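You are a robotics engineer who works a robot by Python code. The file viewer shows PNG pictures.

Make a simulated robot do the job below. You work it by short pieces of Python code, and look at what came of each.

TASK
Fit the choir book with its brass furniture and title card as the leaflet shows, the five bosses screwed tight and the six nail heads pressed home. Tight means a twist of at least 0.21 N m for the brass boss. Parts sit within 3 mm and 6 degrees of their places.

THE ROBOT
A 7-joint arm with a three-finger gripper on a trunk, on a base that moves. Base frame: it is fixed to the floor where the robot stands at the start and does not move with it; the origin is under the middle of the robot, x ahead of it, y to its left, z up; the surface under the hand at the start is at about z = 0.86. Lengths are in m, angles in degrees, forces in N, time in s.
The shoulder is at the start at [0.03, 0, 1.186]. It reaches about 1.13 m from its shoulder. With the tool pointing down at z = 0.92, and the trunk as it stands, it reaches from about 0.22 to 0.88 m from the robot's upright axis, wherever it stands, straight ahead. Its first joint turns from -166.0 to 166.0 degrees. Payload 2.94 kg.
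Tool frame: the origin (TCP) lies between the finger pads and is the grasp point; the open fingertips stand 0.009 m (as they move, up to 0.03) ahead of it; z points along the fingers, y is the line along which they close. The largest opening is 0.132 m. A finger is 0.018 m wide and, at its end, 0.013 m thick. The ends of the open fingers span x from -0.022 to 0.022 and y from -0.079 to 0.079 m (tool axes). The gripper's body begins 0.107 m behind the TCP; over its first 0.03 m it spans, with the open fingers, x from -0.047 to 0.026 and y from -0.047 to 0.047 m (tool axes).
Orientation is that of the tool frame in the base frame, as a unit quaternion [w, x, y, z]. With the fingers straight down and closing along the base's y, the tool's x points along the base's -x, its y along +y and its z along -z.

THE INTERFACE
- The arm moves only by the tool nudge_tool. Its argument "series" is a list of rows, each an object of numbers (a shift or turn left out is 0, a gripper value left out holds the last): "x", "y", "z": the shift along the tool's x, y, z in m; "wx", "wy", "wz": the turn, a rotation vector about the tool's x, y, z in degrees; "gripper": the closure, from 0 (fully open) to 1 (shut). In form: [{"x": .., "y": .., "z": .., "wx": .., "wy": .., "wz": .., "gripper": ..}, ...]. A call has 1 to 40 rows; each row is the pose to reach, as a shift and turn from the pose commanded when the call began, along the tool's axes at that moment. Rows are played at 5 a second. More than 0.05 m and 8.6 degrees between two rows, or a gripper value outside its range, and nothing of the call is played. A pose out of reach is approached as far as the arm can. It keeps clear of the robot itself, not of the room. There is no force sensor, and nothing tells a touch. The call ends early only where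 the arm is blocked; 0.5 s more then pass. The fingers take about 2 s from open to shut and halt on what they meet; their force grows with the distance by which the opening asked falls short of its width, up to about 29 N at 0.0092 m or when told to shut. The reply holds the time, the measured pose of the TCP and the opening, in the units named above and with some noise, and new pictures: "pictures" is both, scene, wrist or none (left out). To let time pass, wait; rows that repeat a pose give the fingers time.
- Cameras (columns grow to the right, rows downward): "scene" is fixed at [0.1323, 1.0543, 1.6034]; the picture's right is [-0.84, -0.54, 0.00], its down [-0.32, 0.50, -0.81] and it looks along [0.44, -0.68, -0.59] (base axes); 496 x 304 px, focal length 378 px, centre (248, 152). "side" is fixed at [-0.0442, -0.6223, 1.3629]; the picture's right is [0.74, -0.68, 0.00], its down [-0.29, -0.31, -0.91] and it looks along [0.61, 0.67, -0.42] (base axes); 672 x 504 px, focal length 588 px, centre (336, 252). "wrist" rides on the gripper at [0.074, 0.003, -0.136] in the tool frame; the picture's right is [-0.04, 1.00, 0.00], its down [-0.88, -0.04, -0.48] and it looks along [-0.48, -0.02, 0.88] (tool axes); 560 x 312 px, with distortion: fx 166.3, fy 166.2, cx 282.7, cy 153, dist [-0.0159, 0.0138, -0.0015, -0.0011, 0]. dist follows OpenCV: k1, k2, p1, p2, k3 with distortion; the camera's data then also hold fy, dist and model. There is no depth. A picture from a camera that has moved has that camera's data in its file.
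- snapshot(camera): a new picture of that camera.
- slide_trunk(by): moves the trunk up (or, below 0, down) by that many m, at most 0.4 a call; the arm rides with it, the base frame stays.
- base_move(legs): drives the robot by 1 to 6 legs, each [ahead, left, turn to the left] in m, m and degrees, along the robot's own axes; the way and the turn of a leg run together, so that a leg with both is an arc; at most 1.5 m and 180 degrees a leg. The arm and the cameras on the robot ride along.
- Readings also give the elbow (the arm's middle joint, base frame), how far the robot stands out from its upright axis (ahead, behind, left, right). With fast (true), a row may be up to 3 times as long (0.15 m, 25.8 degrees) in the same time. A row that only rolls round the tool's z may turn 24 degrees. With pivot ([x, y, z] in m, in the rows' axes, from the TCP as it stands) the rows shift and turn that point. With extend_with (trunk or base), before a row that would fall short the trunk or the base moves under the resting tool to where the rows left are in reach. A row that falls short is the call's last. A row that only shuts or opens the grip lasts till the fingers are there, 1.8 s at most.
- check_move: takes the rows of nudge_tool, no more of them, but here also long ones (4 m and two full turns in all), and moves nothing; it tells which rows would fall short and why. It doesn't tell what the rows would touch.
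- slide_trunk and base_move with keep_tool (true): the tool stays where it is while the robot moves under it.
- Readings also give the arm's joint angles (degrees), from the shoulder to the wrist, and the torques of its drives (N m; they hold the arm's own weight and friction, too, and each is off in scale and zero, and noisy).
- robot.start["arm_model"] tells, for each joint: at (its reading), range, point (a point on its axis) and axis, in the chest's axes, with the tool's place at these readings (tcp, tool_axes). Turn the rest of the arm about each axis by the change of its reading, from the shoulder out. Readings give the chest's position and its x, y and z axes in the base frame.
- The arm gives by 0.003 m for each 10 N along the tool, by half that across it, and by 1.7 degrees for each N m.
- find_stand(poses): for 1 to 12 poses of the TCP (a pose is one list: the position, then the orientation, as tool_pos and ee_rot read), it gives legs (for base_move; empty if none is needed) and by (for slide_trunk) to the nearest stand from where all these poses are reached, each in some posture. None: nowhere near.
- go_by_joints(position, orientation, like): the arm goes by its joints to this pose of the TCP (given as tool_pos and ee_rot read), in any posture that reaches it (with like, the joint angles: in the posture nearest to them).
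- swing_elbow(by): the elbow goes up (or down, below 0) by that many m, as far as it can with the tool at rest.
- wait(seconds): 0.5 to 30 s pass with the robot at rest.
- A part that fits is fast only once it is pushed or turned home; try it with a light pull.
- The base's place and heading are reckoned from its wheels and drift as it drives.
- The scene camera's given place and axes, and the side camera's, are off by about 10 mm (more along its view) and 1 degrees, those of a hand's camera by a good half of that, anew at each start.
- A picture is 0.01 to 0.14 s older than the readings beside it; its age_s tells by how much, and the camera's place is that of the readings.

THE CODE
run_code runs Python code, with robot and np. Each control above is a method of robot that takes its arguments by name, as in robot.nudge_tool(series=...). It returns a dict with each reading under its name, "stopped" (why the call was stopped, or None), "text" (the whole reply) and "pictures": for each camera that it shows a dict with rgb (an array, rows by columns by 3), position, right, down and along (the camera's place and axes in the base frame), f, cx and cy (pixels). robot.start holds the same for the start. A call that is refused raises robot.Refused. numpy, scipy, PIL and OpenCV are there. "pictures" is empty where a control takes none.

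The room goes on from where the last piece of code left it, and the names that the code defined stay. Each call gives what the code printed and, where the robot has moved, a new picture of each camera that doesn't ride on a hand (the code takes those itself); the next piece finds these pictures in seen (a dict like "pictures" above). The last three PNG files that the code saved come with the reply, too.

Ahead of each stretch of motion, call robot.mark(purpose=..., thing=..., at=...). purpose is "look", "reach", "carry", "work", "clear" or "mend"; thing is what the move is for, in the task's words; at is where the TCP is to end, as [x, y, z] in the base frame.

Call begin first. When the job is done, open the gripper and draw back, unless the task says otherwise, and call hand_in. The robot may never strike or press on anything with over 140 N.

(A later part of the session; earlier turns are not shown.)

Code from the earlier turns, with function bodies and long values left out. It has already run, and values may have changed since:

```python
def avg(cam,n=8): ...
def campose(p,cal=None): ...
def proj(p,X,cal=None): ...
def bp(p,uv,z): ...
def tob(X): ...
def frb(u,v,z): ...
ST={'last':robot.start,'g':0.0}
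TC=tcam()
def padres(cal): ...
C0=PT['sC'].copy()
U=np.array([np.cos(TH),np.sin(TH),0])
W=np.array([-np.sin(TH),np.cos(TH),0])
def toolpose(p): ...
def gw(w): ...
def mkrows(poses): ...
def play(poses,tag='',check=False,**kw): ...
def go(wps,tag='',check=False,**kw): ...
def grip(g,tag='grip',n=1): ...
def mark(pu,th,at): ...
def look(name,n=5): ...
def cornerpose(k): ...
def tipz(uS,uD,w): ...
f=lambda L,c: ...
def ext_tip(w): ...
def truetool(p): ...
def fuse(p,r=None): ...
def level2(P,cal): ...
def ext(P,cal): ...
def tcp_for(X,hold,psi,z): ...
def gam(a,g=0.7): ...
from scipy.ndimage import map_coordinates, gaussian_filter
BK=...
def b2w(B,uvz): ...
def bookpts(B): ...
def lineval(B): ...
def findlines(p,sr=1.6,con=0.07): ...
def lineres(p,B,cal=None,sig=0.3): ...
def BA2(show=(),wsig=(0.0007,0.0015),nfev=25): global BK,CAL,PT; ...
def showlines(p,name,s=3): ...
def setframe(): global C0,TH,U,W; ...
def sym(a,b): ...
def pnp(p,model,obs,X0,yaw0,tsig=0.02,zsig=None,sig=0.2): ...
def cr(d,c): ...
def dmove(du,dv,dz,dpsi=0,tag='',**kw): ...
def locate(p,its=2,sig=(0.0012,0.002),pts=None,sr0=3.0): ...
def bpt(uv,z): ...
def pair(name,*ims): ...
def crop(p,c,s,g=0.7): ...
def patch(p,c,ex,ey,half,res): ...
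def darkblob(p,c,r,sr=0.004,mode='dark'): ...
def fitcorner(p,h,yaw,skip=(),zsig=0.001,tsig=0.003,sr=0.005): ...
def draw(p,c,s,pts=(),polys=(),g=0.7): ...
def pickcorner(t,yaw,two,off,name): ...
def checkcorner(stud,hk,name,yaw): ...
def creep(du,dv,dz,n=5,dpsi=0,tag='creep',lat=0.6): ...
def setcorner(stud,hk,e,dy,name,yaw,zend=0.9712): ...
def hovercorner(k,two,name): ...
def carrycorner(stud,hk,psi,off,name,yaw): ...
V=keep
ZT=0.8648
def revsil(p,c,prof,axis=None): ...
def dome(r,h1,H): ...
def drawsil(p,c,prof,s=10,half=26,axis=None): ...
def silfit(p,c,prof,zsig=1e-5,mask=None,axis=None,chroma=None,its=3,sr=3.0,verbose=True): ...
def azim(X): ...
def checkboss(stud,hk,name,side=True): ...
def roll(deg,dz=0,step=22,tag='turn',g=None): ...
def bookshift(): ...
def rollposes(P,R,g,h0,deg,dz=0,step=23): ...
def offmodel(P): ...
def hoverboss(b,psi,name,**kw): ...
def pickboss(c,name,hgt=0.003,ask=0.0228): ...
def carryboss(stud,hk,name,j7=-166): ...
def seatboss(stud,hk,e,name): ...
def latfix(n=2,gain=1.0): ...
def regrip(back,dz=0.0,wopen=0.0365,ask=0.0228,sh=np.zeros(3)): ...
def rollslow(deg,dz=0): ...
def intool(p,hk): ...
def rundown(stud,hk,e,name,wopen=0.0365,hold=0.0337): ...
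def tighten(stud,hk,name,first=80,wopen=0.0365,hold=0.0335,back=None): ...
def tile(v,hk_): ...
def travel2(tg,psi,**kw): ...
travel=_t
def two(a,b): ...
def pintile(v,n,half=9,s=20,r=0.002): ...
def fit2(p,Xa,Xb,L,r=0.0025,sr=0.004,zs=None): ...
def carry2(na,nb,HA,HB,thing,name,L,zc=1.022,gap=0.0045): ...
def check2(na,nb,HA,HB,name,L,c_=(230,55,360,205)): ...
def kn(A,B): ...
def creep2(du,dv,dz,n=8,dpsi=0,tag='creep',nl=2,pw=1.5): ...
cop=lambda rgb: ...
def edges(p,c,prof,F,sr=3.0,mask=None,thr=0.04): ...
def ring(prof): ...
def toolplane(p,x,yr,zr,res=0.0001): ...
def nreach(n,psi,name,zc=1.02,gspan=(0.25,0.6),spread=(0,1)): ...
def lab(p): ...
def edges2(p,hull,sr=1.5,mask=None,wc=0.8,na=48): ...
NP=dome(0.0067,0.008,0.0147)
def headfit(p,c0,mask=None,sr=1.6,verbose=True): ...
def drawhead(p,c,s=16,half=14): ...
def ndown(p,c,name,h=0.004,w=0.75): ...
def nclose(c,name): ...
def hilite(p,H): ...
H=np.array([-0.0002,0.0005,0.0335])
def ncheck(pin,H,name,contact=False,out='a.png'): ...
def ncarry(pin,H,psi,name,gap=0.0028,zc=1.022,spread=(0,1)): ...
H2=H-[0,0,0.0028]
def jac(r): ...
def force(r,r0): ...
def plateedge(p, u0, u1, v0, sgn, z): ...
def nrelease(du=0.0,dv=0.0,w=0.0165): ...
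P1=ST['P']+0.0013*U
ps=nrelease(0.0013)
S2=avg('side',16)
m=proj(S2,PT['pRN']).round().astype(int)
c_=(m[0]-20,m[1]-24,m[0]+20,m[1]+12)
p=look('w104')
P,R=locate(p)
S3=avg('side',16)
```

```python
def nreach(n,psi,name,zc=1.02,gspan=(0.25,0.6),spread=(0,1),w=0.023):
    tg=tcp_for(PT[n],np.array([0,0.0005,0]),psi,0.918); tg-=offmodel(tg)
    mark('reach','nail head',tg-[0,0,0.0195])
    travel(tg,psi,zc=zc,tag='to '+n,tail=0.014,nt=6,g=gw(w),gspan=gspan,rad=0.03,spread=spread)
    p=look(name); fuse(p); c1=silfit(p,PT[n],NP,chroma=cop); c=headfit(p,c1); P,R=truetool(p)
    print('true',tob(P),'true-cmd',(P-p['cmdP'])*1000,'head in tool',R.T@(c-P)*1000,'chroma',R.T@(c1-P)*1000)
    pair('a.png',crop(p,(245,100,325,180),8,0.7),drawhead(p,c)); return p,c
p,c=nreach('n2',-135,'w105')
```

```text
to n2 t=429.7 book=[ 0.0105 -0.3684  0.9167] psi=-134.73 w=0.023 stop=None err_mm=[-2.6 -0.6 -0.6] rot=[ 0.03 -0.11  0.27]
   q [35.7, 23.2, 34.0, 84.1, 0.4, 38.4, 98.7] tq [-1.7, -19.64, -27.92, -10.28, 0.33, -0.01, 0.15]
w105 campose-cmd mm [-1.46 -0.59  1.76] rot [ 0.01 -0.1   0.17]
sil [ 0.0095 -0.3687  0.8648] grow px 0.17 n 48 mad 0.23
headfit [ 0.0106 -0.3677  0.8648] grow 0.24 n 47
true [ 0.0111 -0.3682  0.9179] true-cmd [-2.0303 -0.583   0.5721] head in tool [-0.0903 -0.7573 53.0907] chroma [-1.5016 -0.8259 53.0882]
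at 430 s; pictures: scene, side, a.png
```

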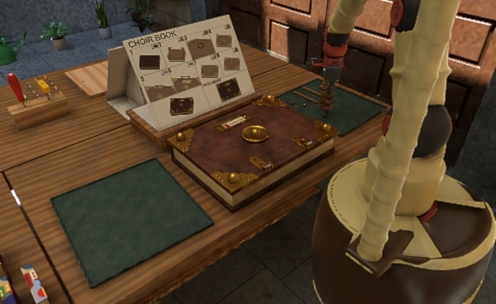

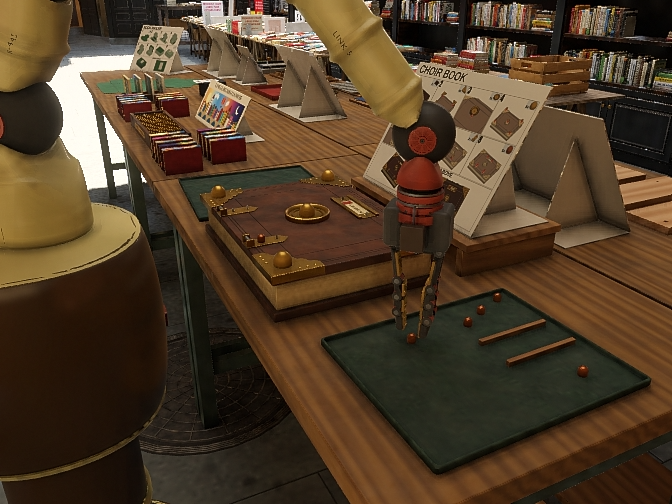

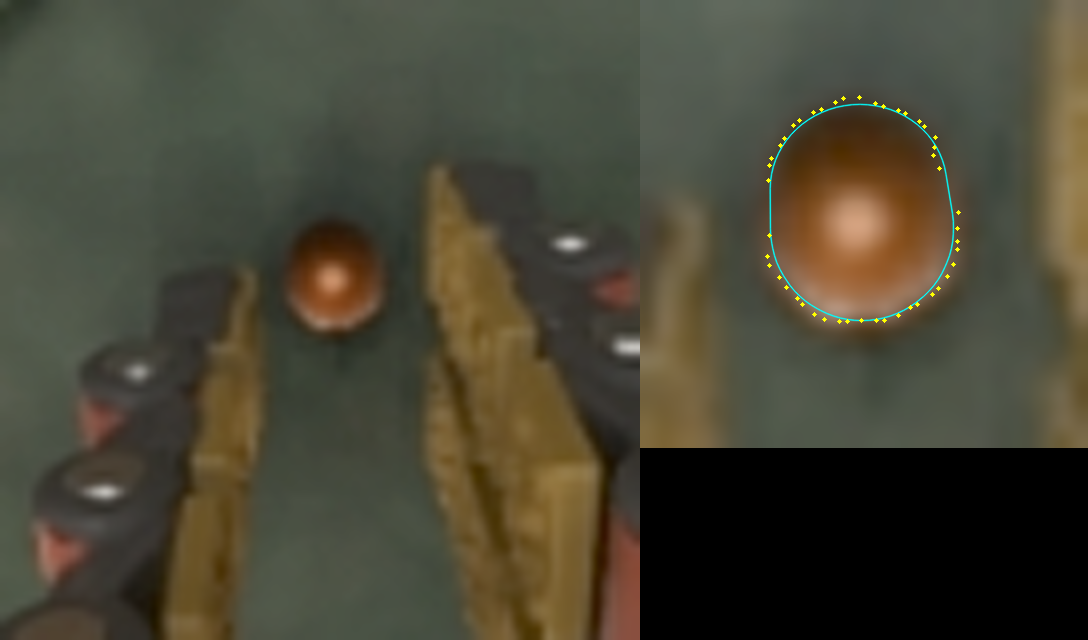

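```python
def ndown(p,c,name,h=0.0045,w=0.6):
    P,R=truetool(p); off=w*(P-p['cmdP'])+(1-w)*offmodel(ST['P'])
    tg=tcp_for(c,np.array([0,0.0003,0]),ST['psi'],0)-off; tg[2]=ZT+h+0.0296-0.0013
    d=tg-ST['P']; print('step',np.round([d@U*1e3,d@W*1e3,d[2]*1e3],1))
    creep(d@U,d@W,d[2],n=6,lat=0.4,tag='down')
    p=look(name); fuse(p); c=headfit(p,c,sr=2.0); P,R=truetool(p); Hh=R.T@(c-P)
    print('true',tob(P),'true-cmd',(P-p['cmdP'])*1000,'head in tool',Hh*1000,'hl',hilite(p,Hh))
    pair('b.png',crop(p,(245,100,325,180),8,0.7),drawhead(p,c)); return p,c,Hh
def inhand(p,Hs):
    # in-hand place of the head, its depth blended from the readings and the arm's usual offset
    z=np.mean([h[2] for h in Hs]+[p['cmdP'][2]+0.0013-ZT]*2); h=Hs[-1].copy(); h[0]-=0.42*(z-h[2]); h[2]=z; h[1]=0.5*(h[1]+0.0005); print('H',h*1000); return h
p,c,H1=ndown(p,c,'w106')
if abs(H1[0])<0.0013:
    p,H2=nclose(c,'w107'); H=inhand(p,[H1,H2]); HL0=hilite(p,H)
```

```text
step [ -0.8   1.  -19.7]
down t=431.2 book=[ 0.0101 -0.3678  0.8967] psi=-134.73 w=0.023 stop=None err_mm=[-2.3 -1.1 -0.9] rot=[ 0.14 -0.08  0.27]
   q [35.6, 24.7, 34.8, 83.6, 0.4, 36.6, 98.7] tq [-1.96, -19.95, -27.94, -9.93, 0.33, -0.07, 0.17]
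w106 campose-cmd mm [-1.7  -1.28  0.74] rot [ 0.09 -0.18  0.13]
headfit [ 0.0114 -0.3677  0.8648] grow 0.12 n 48
true [ 0.0105 -0.3678  0.8975] true-cmd [-2.0079 -1.1925 -0.0816] head in tool [ 0.614   0.6778 32.72  ] hl [288.39 141.97]
close t=432.1 book=[ 0.0096 -0.3674  0.8968] psi=-134.73 w=0.0128 stop=None err_mm=[-2.7 -0.6 -0.8] rot=[ 0.14 -0.08  0.27]
   q [35.6, 24.6, 34.8, 83.6, 0.4, 36.7, 98.7] tq [-1.43, -19.68, -28.06, -10.32, 0.36, 0.01, 0.11]
w107 campose-cmd mm [-2.1  -0.72  0.85] rot [ 0.15 -0.14  0.13]
headfit [ 0.0105 -0.3675  0.8648] grow 0.03 n 24
true [ 0.0099 -0.3674  0.8976] true-cmd [-2.4078 -0.6634  0.0246] head in tool [ 0.2381  0.5121 32.8248] hl [288.65 142.18]
H [-0.0187  0.5061 33.4362]
at 432 s; pictures: scene, side, b.png, a.png
```

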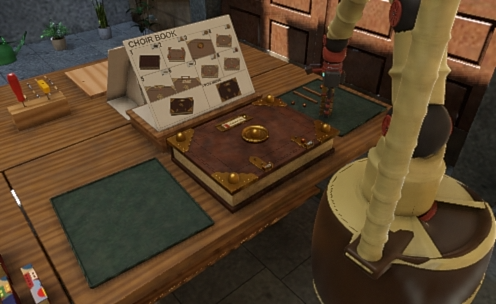

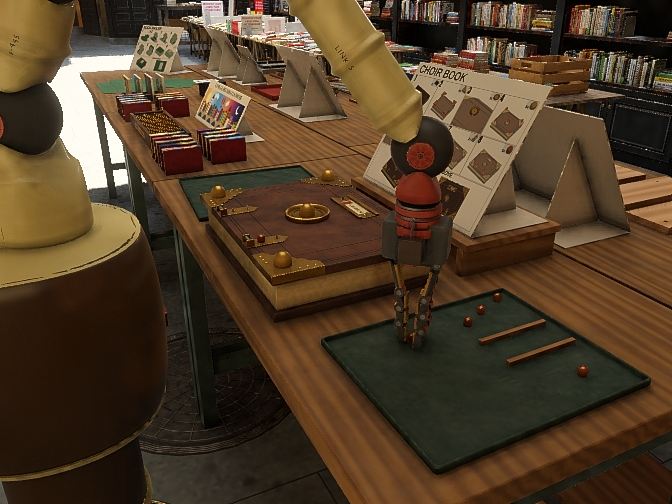

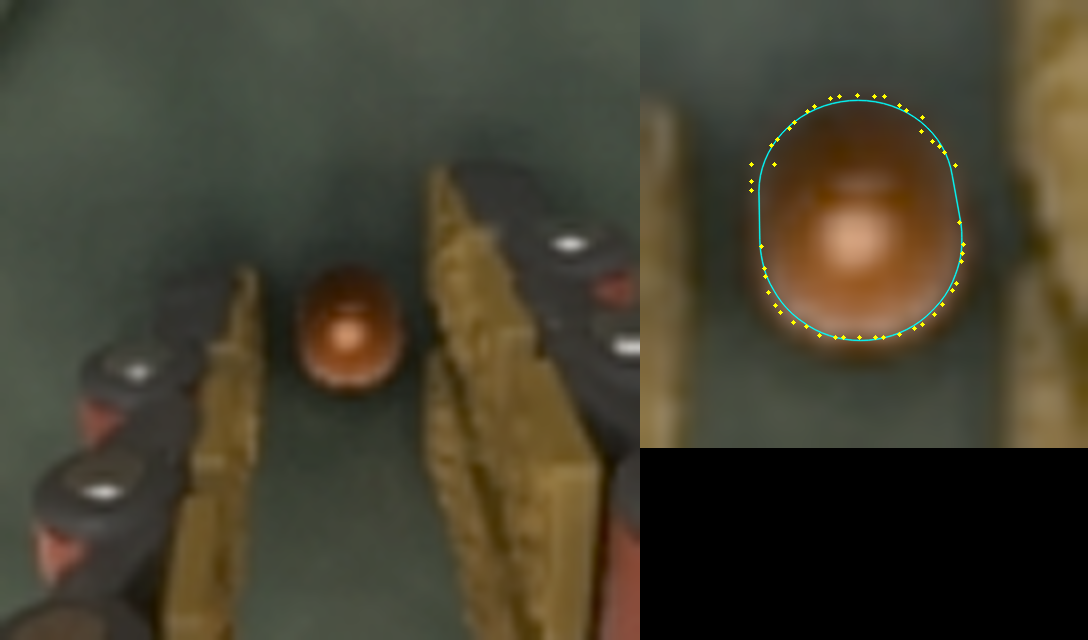

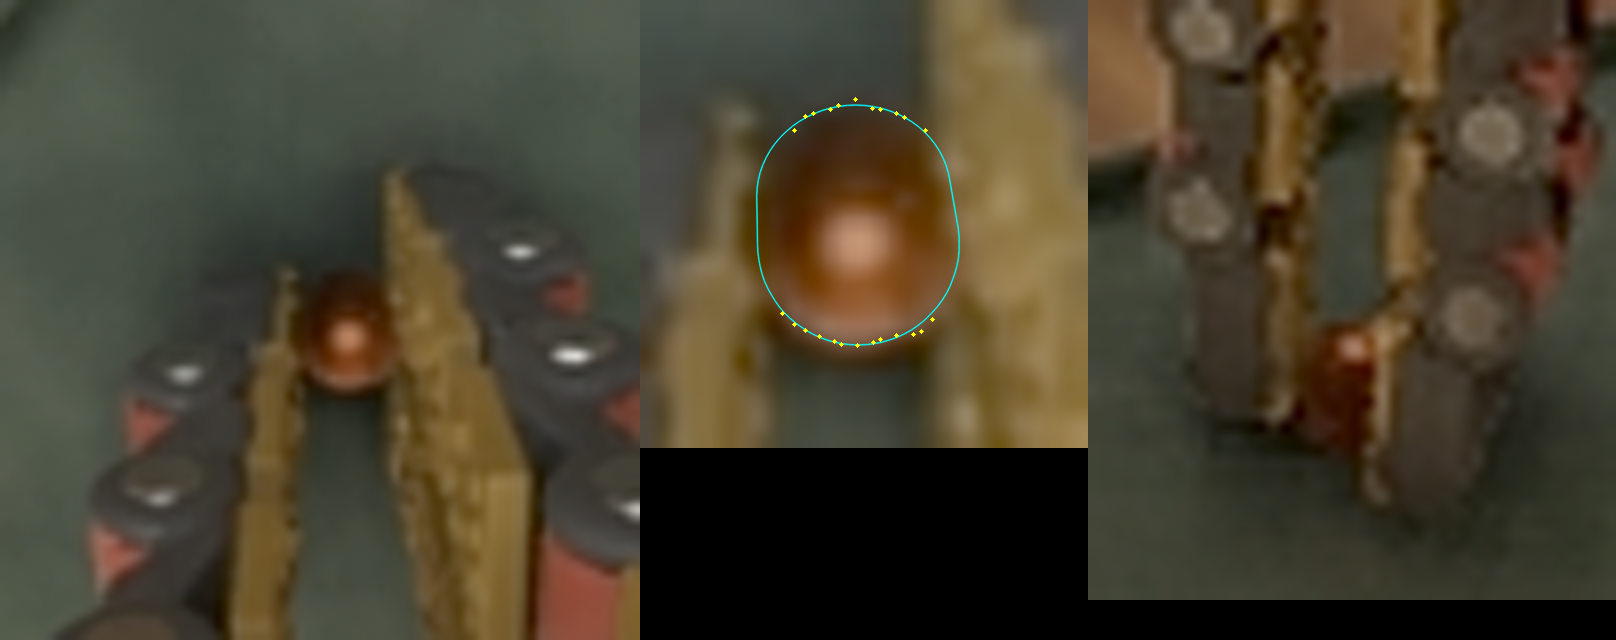

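```python
H=np.array([-0.00025,0.0005,0.034])
e=ncarry('pRF',H,-135,'w108')
```

```text
carry t=437.0 book=[-0.098  -0.0864  0.9896] psi=-134.73 w=0.0128 stop=None err_mm=[-4.2 -2.  -0.5] rot=[ 0.03 -0.11  0.27]
   q [9.6, -8.4, 39.3, 116.4, 0.3, 32.6, 124.7] tq [-1.38, -9.53, -22.52, -9.26, 0.29, 0.0, 0.11]
w108 campose-cmd mm [-4.2  -0.37  1.29] rot [ 0.09 -0.05  0.19]
locate n_u 131 n_v 111 rms 0.05 adj [ 1.6  0.2 -0.1  0.4  0.2 -1. ] sd [0.18 0.18 0.12] tcp [-0.0969 -0.0848  0.9904] psi -134.83 true-cmd [-2.7 -0.9  0.3]
head-pin mm (u,v,base over cover) [-0.86 -0.13 12.88] hl shift [0.13 0.01] cmd base z 12.6
at 437 s; pictures: scene, side, a.png
```

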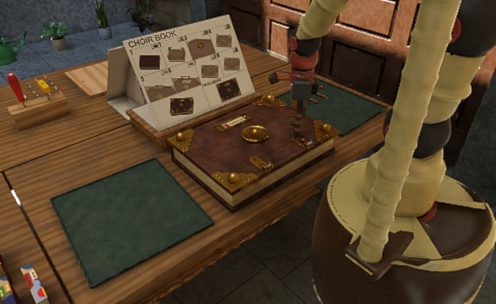

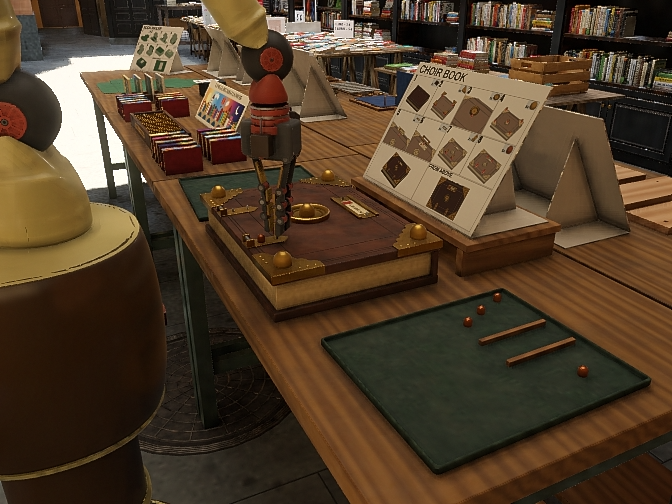

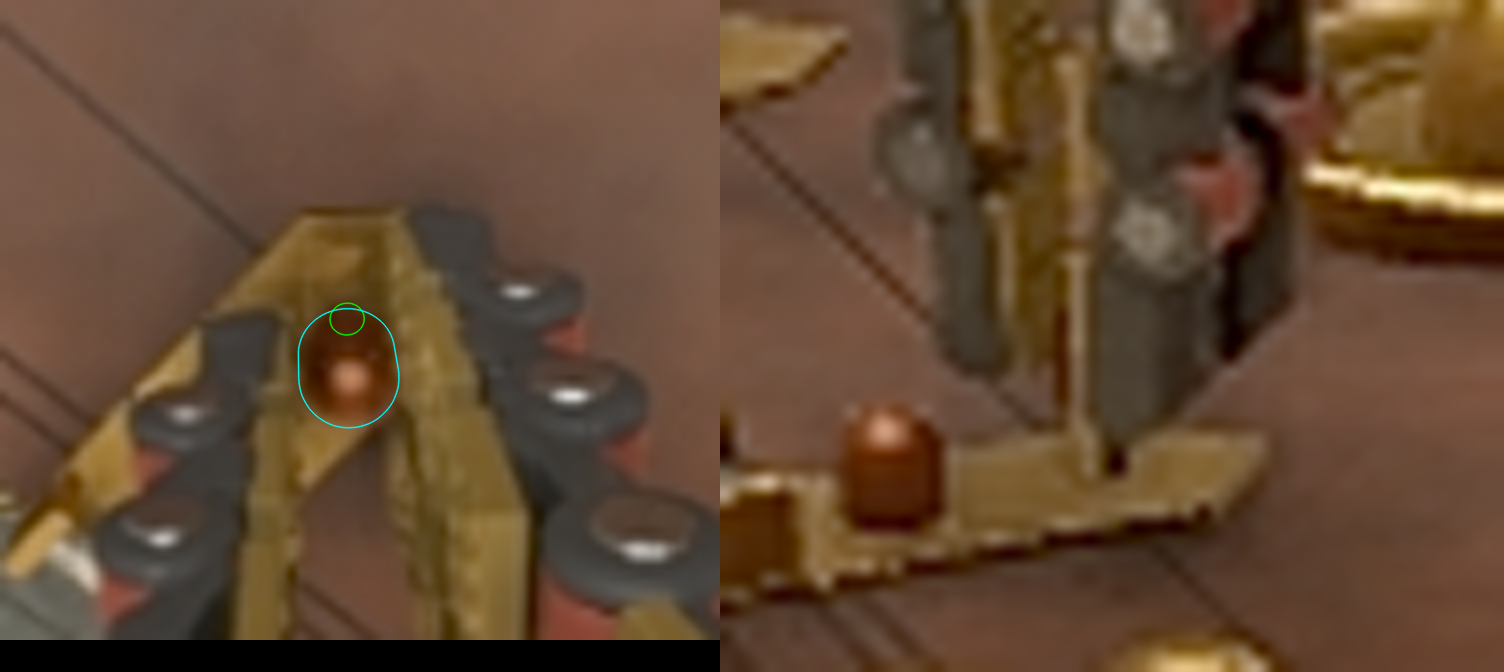

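```python
def npress(pin,H,e,name,seat=0.0022,defl=0.0075,ref=None,k=0.65):
    zc=BK['z']+seat+H[2]-defl; dz=zc-ST['P'][2]
    mark('work','nail head',[ST['P'][0],ST['P'][1],BK['z']+seat+H[2]])
    creep2(-k*e[0],-k*e[1],dz,n=12,pw=1.35,tag='press')
    e=ncheck(pin,H,name,contact=True)
    if ref: print('force',force(V[name]['read'],V[ref]['read']))
    return e
e=npress('pRF',H,e,'w109',ref='w108')
```

```text
press t=439.6 book=[-0.0972 -0.0864  0.9797] psi=-134.73 w=0.0128 stop=None err_mm=[-4.  -2.2  7.5] rot=[ 0.03 -0.11  0.27]
   q [9.5, -7.0, 40.1, 115.5, 0.2, 31.3, 125.0] tq [-1.71, -5.78, -16.05, -6.39, 0.26, -2.2, 0.12]
w109 campose-cmd mm [-3.74 -0.79  8.08] rot [ 0.   -0.02  0.19]
locate n_u 134 n_v 118 rms 0.05 adj [ 1.9  0.6 -0.   0.7  0.7 -1.3] sd [0.16 0.16 0.11] tcp [-0.0958 -0.0844  0.98  ] psi -134.85 true-cmd [-2.1 -0.7  7.8]
head-pin mm (u,v,base over cover) [0.22 0.27 2.5 ] hl shift [0.15 0.06] cmd base z -5.3
force (array([  5.7,  -0.5, -19. ]), array([-0.2, -2.1,  1.4,  1.7, -0.1, -0.5,  0. ]))
at 440 s; pictures: scene, side, a.png
```

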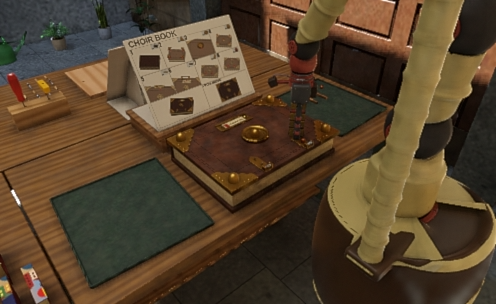

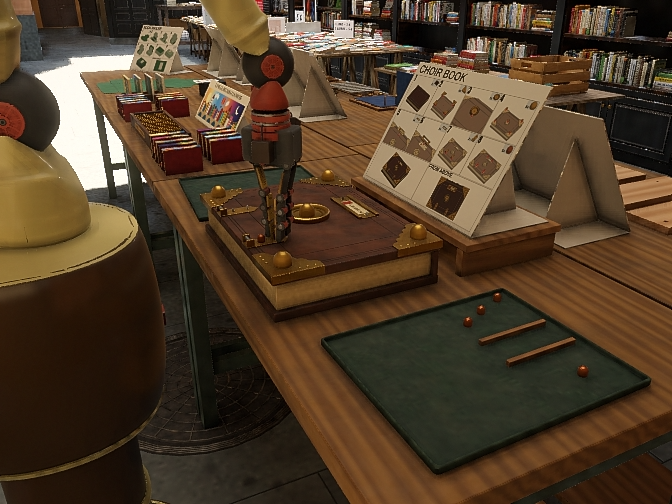

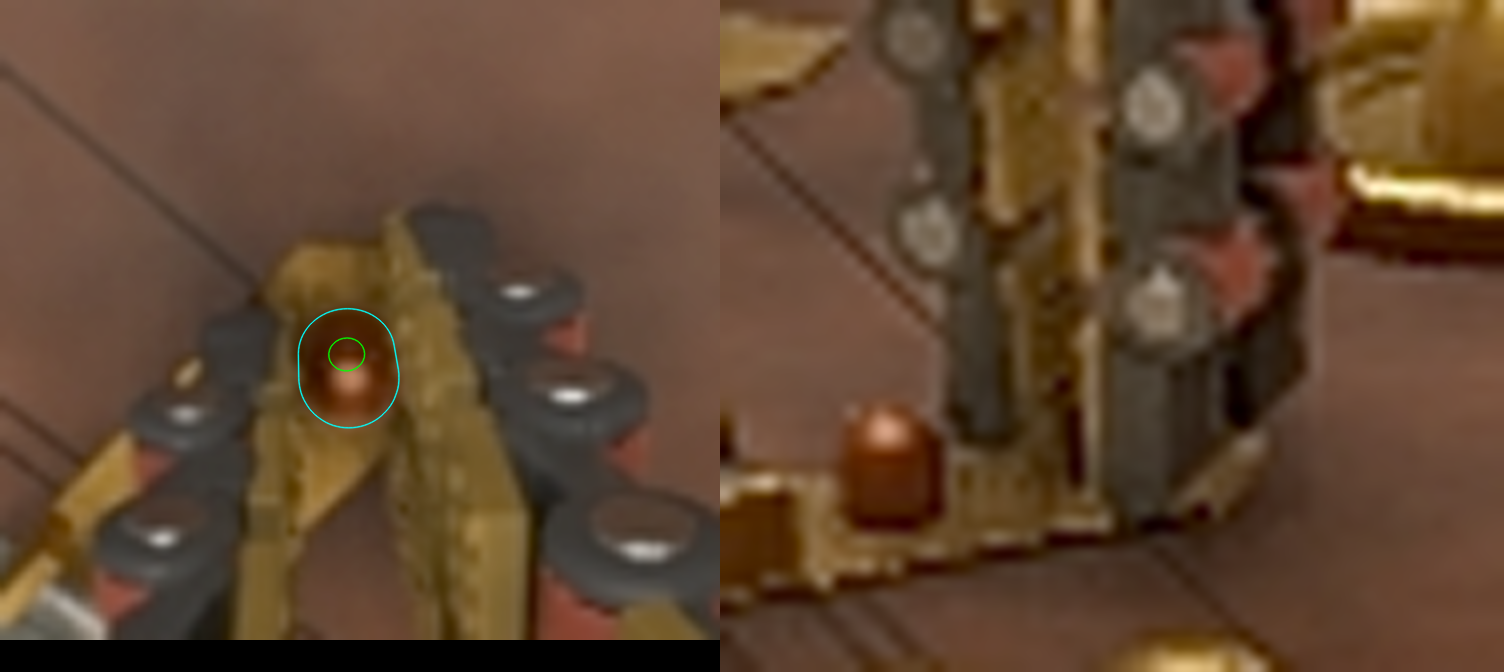

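```python
def npull(pin,H,name,prev,ref,defl=0.0036,du=0.0):
    P=truetool(V[prev])[0]; dz=P[2]+defl-ST['P'][2]
    creep2(du,0,dz,n=5,pw=0.75,tag='pull',nl=5)
    e=ncheck(pin,H,name,contact=True); P2=truetool(V[name])[0]
    print('force',force(V[name]['read'],V[ref]['read']),'tcp rose mm',round((P2[2]-P[2])*1000,2)); return e
e=npull('pRF',H,'w110','w109','w108')
```

```text
pull t=441.0 book=[-0.0958 -0.0851  0.9848] psi=-134.84 w=0.0128 stop=None err_mm=[-2.3 -1.4  1.2] rot=[-0.06 -0.25  0.16]
   q [9.5, -7.8, 39.7, 116.0, 0.3, 31.8, 124.8] tq [-1.74, -9.48, -22.85, -9.35, 0.31, -0.07, 0.09]
w110 campose-cmd mm [-5.2  -0.57  2.71] rot [ 0.06 -0.22  0.1 ]
locate n_u 136 n_v 113 rms 0.05 adj [ 2.3 -0.1 -0.4  0.8  1.2  0.5] sd [0.17 0.17 0.12] tcp [-0.0952 -0.0845  0.9852] psi -134.84 true-cmd [-1.6 -1.   1.6]
head-pin mm (u,v,base over cover) [0.86 0.13 7.67] hl shift [0.03 0.08] cmd base z 6.1
force (array([0.3, 0.6, 0. ]), array([-0.1,  0.1, -0.2,  0.1, -0.1, -0. , -0. ])) tcp rose mm 5.17
at 441 s; pictures: scene, side, a.png
```

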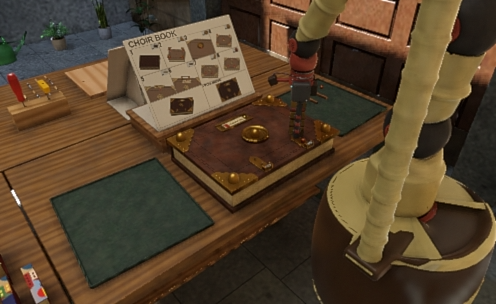

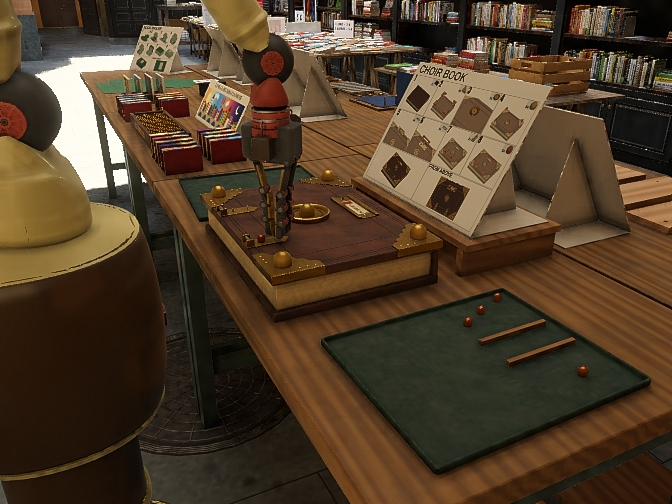

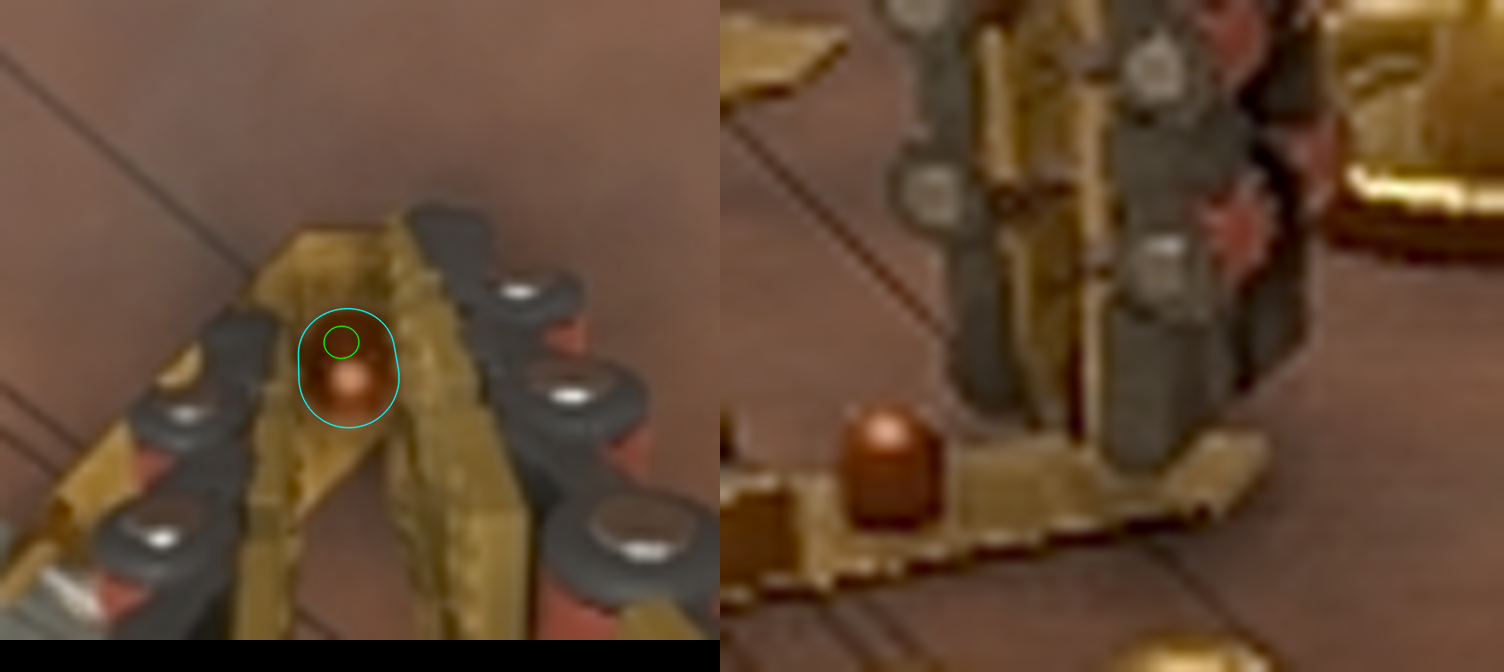

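```python
mark('mend','nail head',ST['P']+[0,0,0.008])
creep2(-0.0004,0,0.008,n=4,pw=1,tag='lift clear',nl=4)
e=ncheck('pRF',H,'w111')
```

```text
lift clear t=442.3 book=[-0.0968 -0.0837  0.99  ] psi=-134.84 w=0.0128 stop=None err_mm=[-2.4  0.1 -1.6] rot=[ 0.03 -0.11  0.16]
   q [9.5, -8.4, 39.2, 116.3, 0.3, 32.8, 124.9] tq [-1.53, -9.61, -23.23, -9.47, 0.4, 0.21, 0.06]
w111 campose-cmd mm [-3.69 -1.51  1.75] rot [ 0.02 -0.12  0.05]
locate n_u 130 n_v 111 rms 0.05 adj [ 1.   0.1 -0.1  0.8  0.9  1. ] sd [0.18 0.18 0.13] tcp [-0.0963 -0.0843  0.9916] psi -134.83 true-cmd [-2.2 -0.6 -0. ]
head-pin mm (u,v,base over cover) [-0.28  0.37 14.07] hl shift [0.13 0.04] cmd base z 14.1
at 442 s; pictures: scene, side, a.png
```

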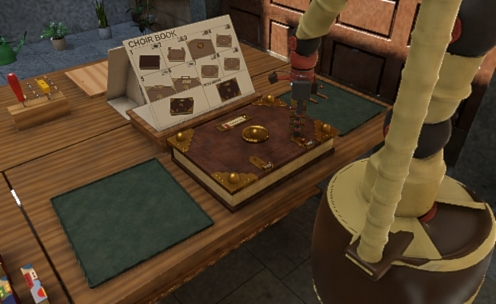

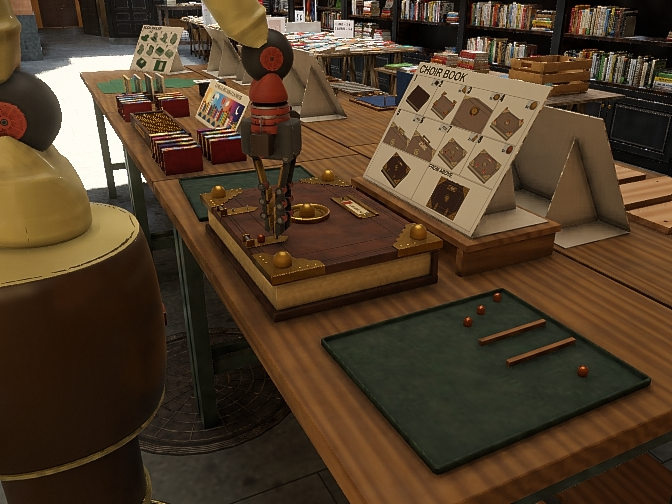

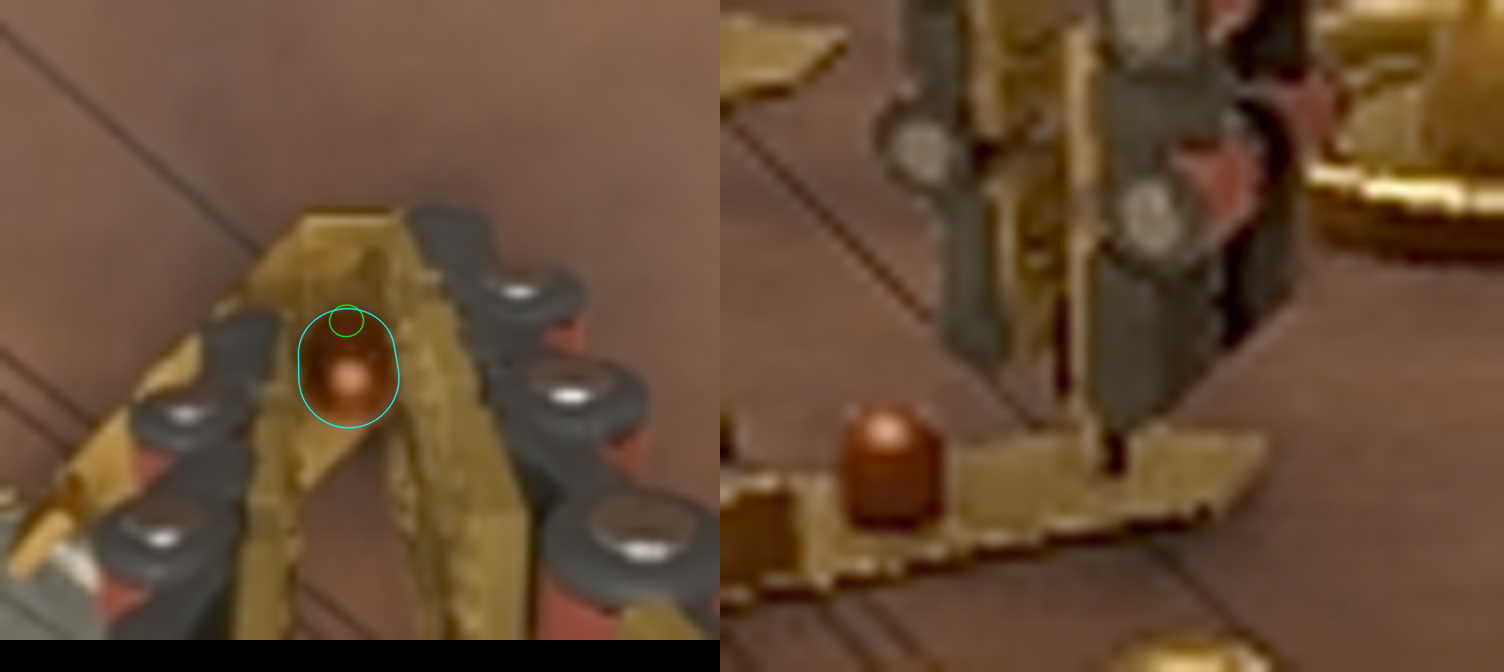

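```python
e=npress('pRF',H,e*0,'w112',ref='w111',defl=0.009)
```

```text
press t=444.9 book=[-0.0959 -0.0862  0.9809] psi=-134.84 w=0.0128 stop=None err_mm=[-2.3 -2.6 10.2] rot=[ 0.03 -0.11  0.16]
   q [9.5, -6.9, 40.1, 115.5, 0.3, 31.3, 124.9] tq [-1.37, -4.87, -14.87, -6.93, 0.21, -2.46, 0.2]
w112 campose-cmd mm [-2.72 -1.56 10.34] rot [ 0.04 -0.05  0.13]
locate n_u 136 n_v 117 rms 0.05 adj [ 1.   1.1 -1.   1.   0.9  0.2] sd [0.15 0.16 0.11] tcp [-0.0958 -0.0844  0.98  ] psi -134.84 true-cmd [-1.7 -0.8  9.3]
head-pin mm (u,v,base over cover) [0.22 0.29 2.5 ] hl shift [0.02 0.07] cmd base z -6.8
force (array([  7.2,  -1.9, -23.5]), array([-0.1, -2.4,  2.2,  1.3, -0.1, -0.5,  0.1]))
at 445 s; pictures: scene, side, a.png
```

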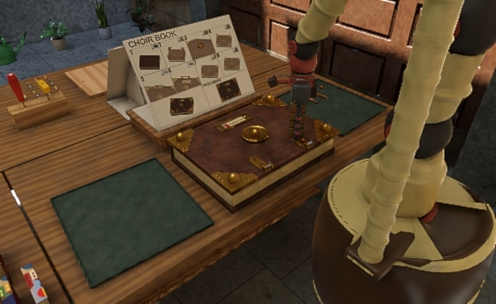

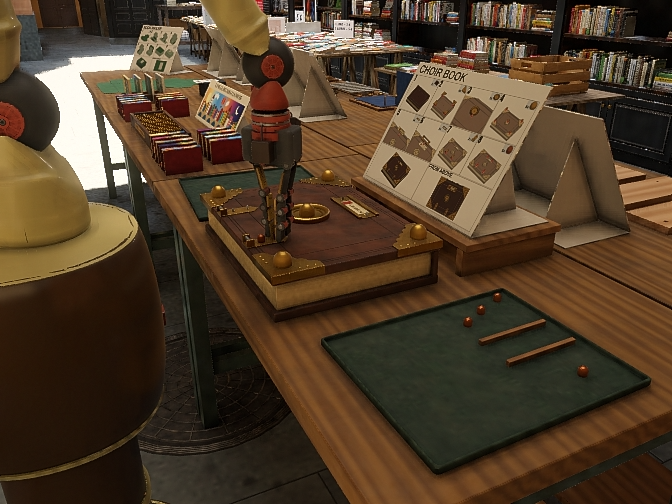

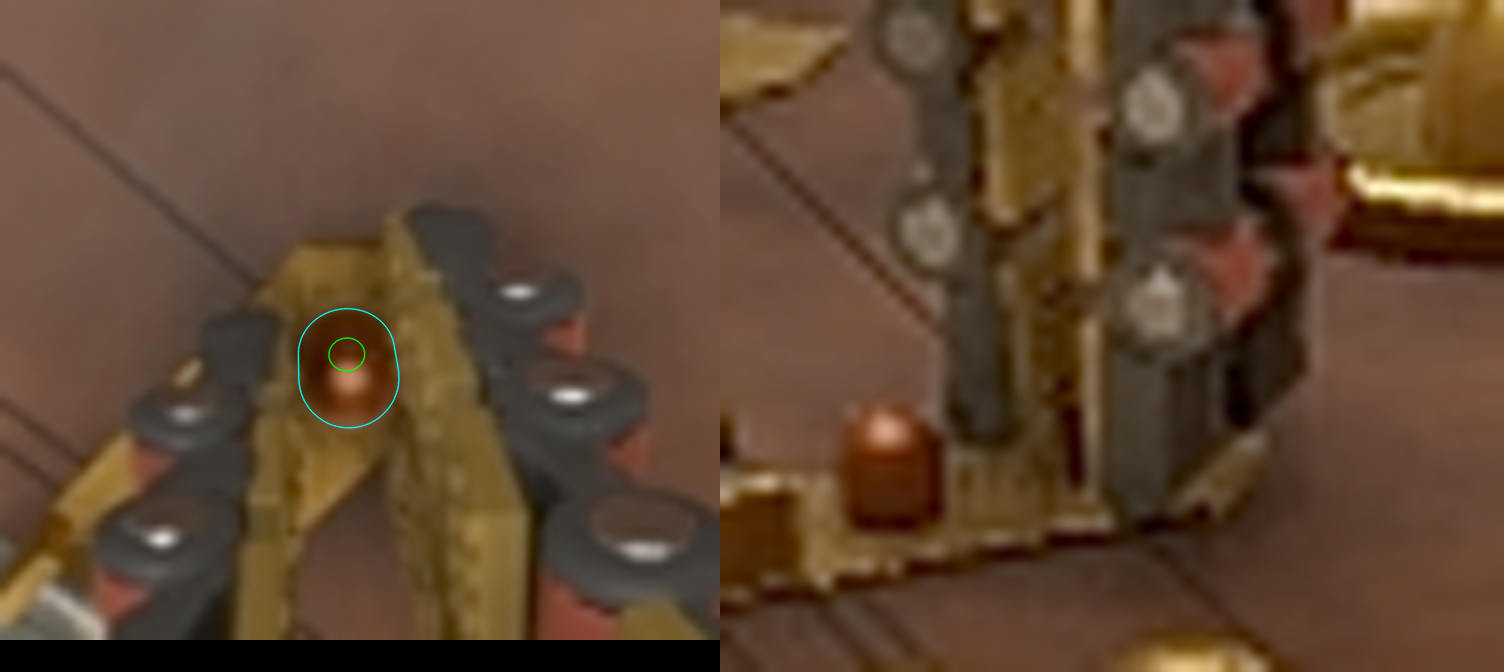

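```python
def npull2(pin,H,name,prev,ref,w=0.0113,up=0.0045,du=-0.0005):
    P=truetool(V[prev])[0]; P0=ST['P'].copy(); dz=P[2]-0.0015-P0[2]; R=ST['R']; g0=ST['g']; P1=P0+[0,0,dz]+du*U
    ps=[(P0+(P1-P0)*f,R,g0,0) for f in (0.5,0.85,1.0)]+[(P1,R,gw(w),0)]*3+[(P1+[0,0,(up+0.0015)*f],R,gw(w),0) for f in (0.25,0.5,0.75,1.0)]
    play(ps,'pull')
    e=ncheck(pin,H,name,contact=True); P2=truetool(V[name])[0]
    print('force',force(V[name]['read'],V[ref]['read']),'tcp rose mm',round((P2[2]-P[2])*1000,2),'slip mm',round((hilite(V[prev],H)-hilite(V[name],H))[1]/0.42,2)); return e
e=npull2('pRF',H,'w113','w112','w111')
```

```text
pull t=447.3 book=[-0.0964 -0.085   0.986 ] psi=-134.84 w=0.011 stop=None err_mm=[-1.9 -1.4  1.5] rot=[-0.06 -0.25  0.16]
   q [9.5, -8.0, 39.6, 116.2, 0.3, 31.8, 124.9] tq [-1.9, -9.56, -22.4, -9.21, 0.34, 0.12, 0.11]
w113 campose-cmd mm [-3.05 -1.98  2.87] rot [-0.13 -0.17  0.11]
locate n_u 133 n_v 115 rms 0.05 adj [ 1.8  0.4 -0.8  1.3 -0.2  0.2] sd [0.17 0.17 0.12] tcp [-0.0953 -0.0844  0.9858] psi -134.85 true-cmd [-0.7 -1.2  1.3]
head-pin mm (u,v,base over cover) [0.89 0.21 8.28] hl shift [-0.34 -0.22] cmd base z 7.0
force (array([ 0.2,  0.4, -1.2]), array([-0.2, -0.4,  0.4,  0.1, -0.1, -0. ,  0. ])) tcp rose mm 5.78 slip mm 0.69
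at 447 s; pictures: scene, side, a.png
```

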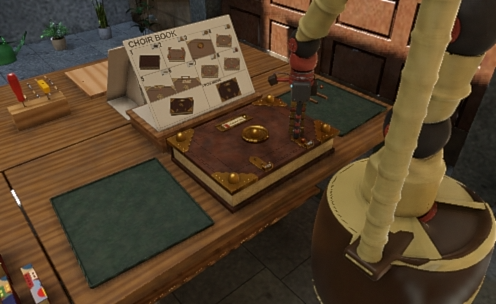

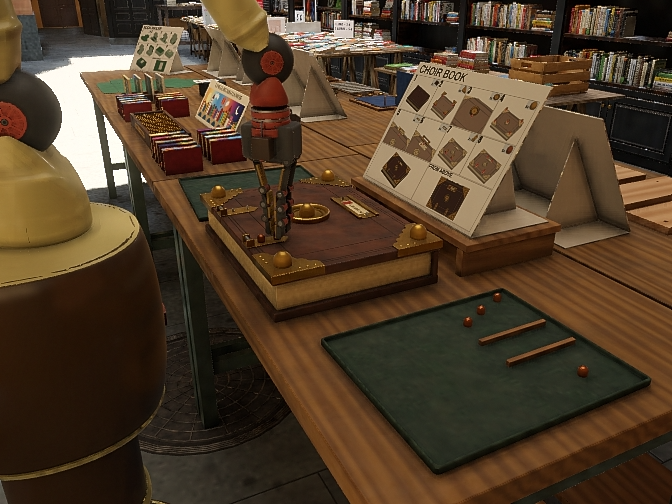

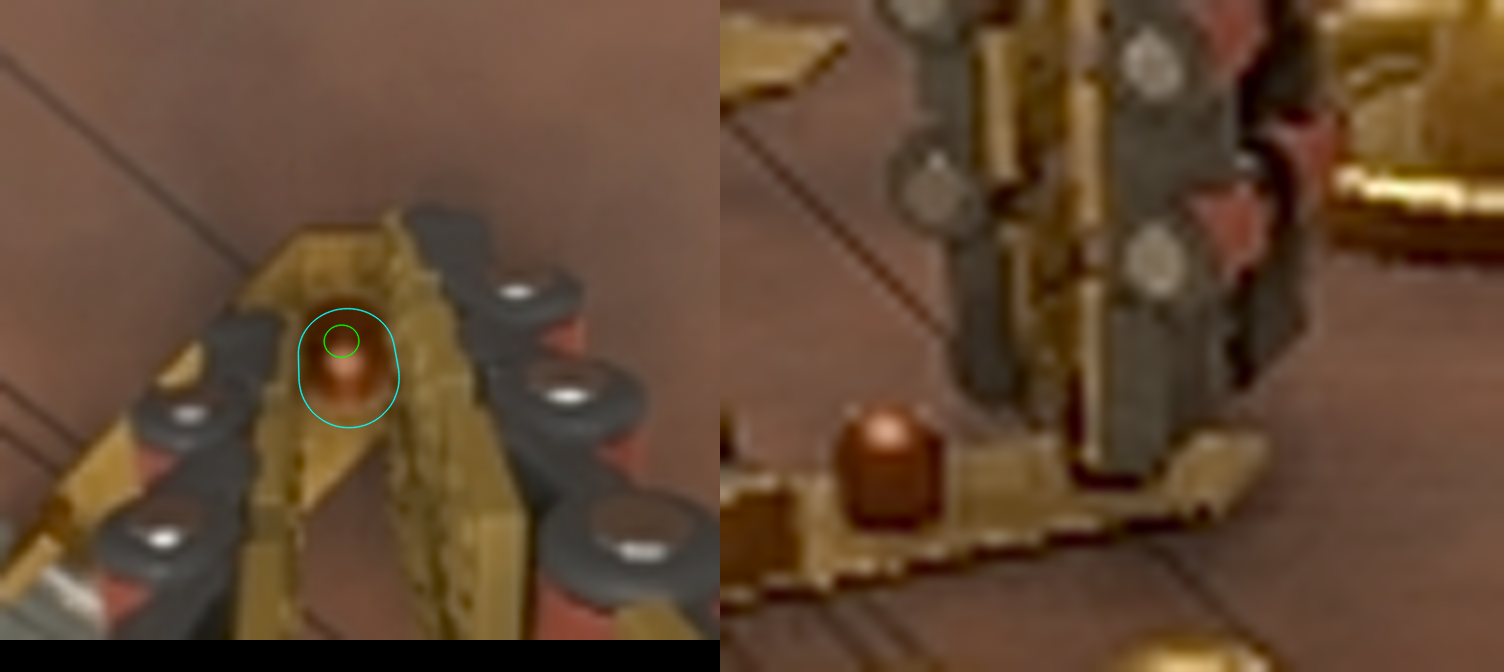

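```python
def hilite(p,H):
    q=proj(TC,H-[0,0,0.0135]); x0,y0=np.floor(q).astype(int)-np.array([2,5]); B=p['rgb'][y0:y0+10,x0:x0+5].astype(float); B=B[...,0]+B[...,2]
    i,j=np.unravel_index(np.argmax(B),B.shape); yy,xx=np.mgrid[:10,:5]+0.5
    w=np.clip(B-0.5*(B.max()+np.median(B)),0,None)*(np.hypot(yy-i-0.5,xx-j-0.5)<2.3)
    return np.round([x0+(w*xx).sum()/w.sum(),y0+(w*yy).sum()/w.sum()],2)
print([hilite(V[k],H) for k in ('w111','w112','w113')])
p,c=nreach('n3',-112,'w114',gspan=(0.08,0.5))
S=avg('side',16); m=proj(S,0.5*(PT['pRN']+PT['pRF'])).round().astype(int); pair('b.png',crop(S,(m[0]-30,m[1]-18,m[0]+30,m[1]+14),22))
```

```text
[array([288.83, 142.21]), array([288.71, 142.26]), array([288.09, 140.33])]
to n3 t=452.2 book=[ 0.116  -0.3688  0.917 ] psi=-111.82 w=0.0231 stop=None err_mm=[-1.9 -0.9 -0.1] rot=[ 0.26 -0.01  0.18]
   q [30.6, 35.0, 27.9, 69.9, 0.4, 47.1, 80.8] tq [-1.81, -22.46, -30.07, -11.19, 0.48, 0.24, 0.1]
w114 campose-cmd mm [-2.81 -2.59  2.42] rot [0.26 0.02 0.07]
sil [ 0.1173 -0.3684  0.8648] grow px -0.86 n 48 mad 0.14
headfit [ 0.117  -0.3689  0.8648] grow 0.17 n 48
true [ 0.1158 -0.3697  0.9183] true-cmd [-2.3373 -1.7512  1.1364] head in tool [ 0.9922  0.9513 53.4849] chroma [ 1.5648  1.0784 53.4865]
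at 452 s; pictures: scene, side, a.png, b.png
```

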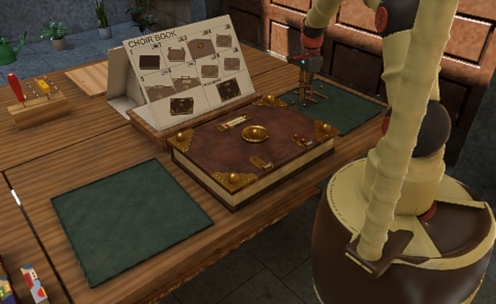

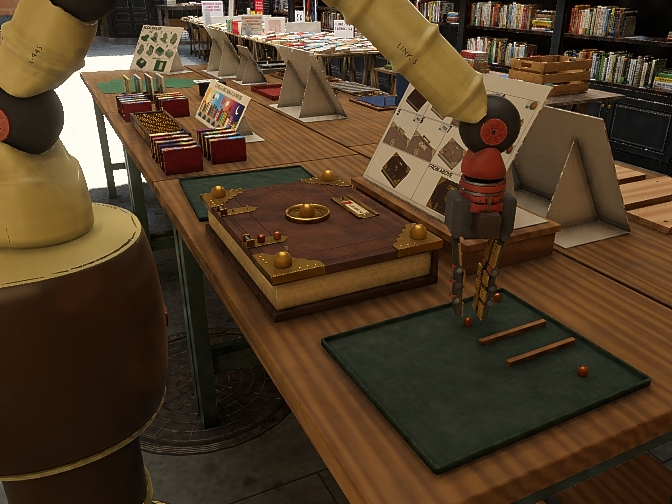

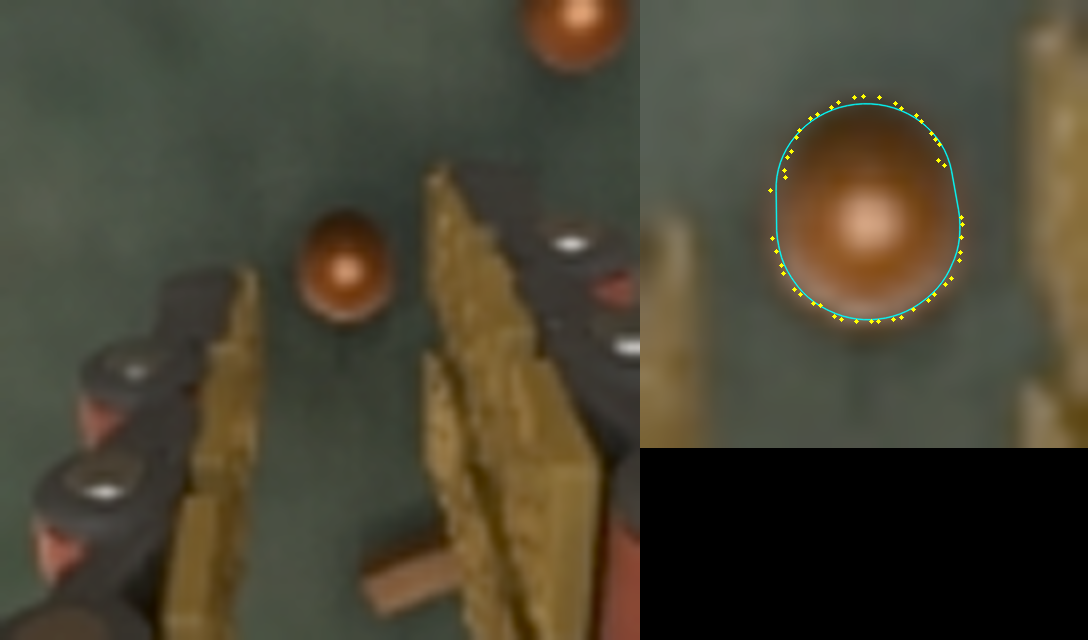

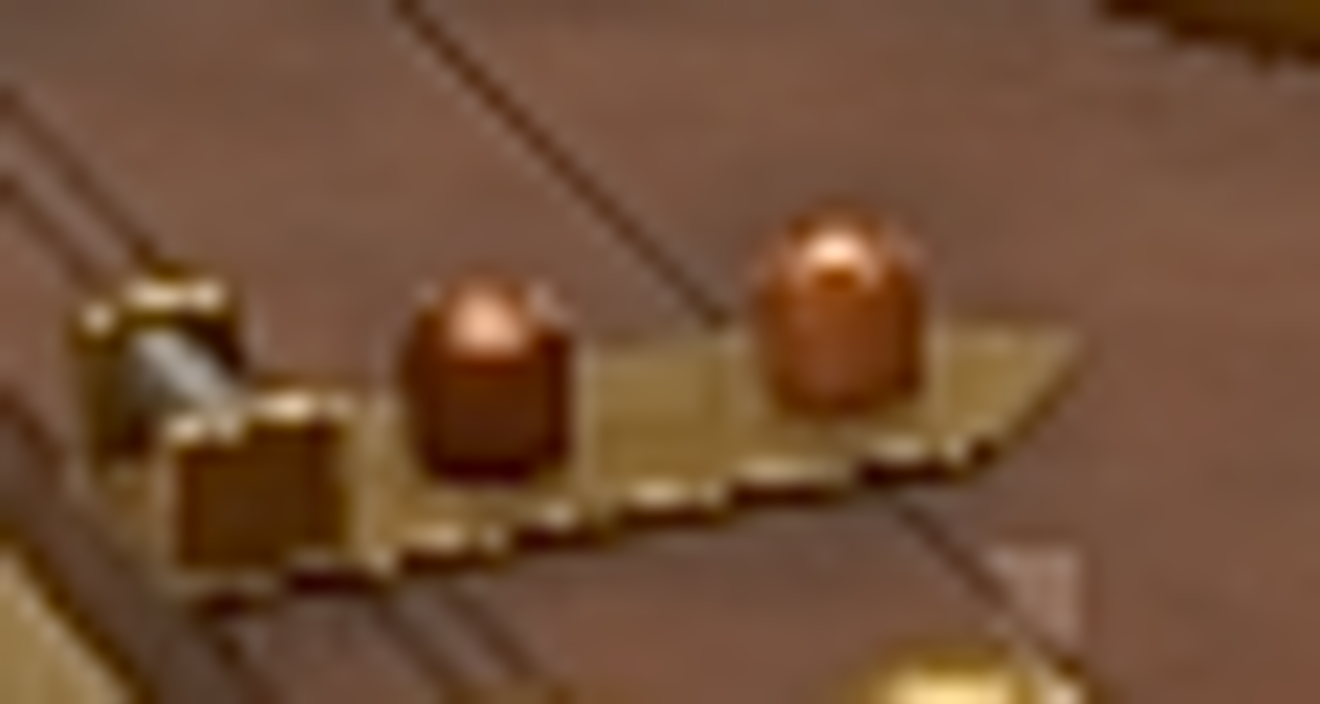

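```python
p,c,H1=ndown(p,c,'w115')
if abs(H1[0])<0.0013:
    p,H2=nclose(c,'w116'); H=inhand(p,[H1,H2]); HL0=hilite(p,H)
```

```text
step [  0.8   0.7 -19.5]
down t=453.7 book=[ 0.1159 -0.3691  0.8998] psi=-111.82 w=0.0231 stop=None err_mm=[-3.1 -1.7  2.2] rot=[0.36 0.04 0.18]
   q [30.5, 36.4, 28.5, 69.5, 0.4, 45.7, 80.8] tq [-1.24, -23.69, -30.33, -10.85, 0.4, -0.04, 0.04]
w115 campose-cmd mm [-3.67 -1.    1.74] rot [0.34 0.07 0.13]
headfit [ 0.1166 -0.3687  0.8648] grow 0.06 n 48
true [ 0.1155 -0.3689  0.8996] true-cmd [-3.3638 -1.3347  1.9676] head in tool [ 0.4165  1.0654 34.765 ] hl [289.08 141.14]
close t=454.7 book=[ 0.1164 -0.3676  0.898 ] psi=-111.93 w=0.0129 stop=None err_mm=[-2.2 -0.4  0.4] rot=[ 0.1  -0.21  0.07]
   q [30.4, 36.1, 28.7, 69.8, 0.3, 45.0, 81.0] tq [-1.48, -22.46, -30.18, -11.64, 0.5, 0.09, 0.06]
w116 campose-cmd mm [-2.89 -0.18  2.47] rot [ 0.07 -0.07  0.18]
headfit [ 0.1163 -0.3676  0.8648] grow 0.05 n 23
true [ 0.116  -0.3676  0.899 ] true-cmd [-2.5212 -0.2743  1.4348] head in tool [ 0.0612  0.2335 34.2353] hl [288.87 141.6 ]
H [ 0.034   0.3668 34.3001]
at 455 s; pictures: scene, side, b.png, a.png
```

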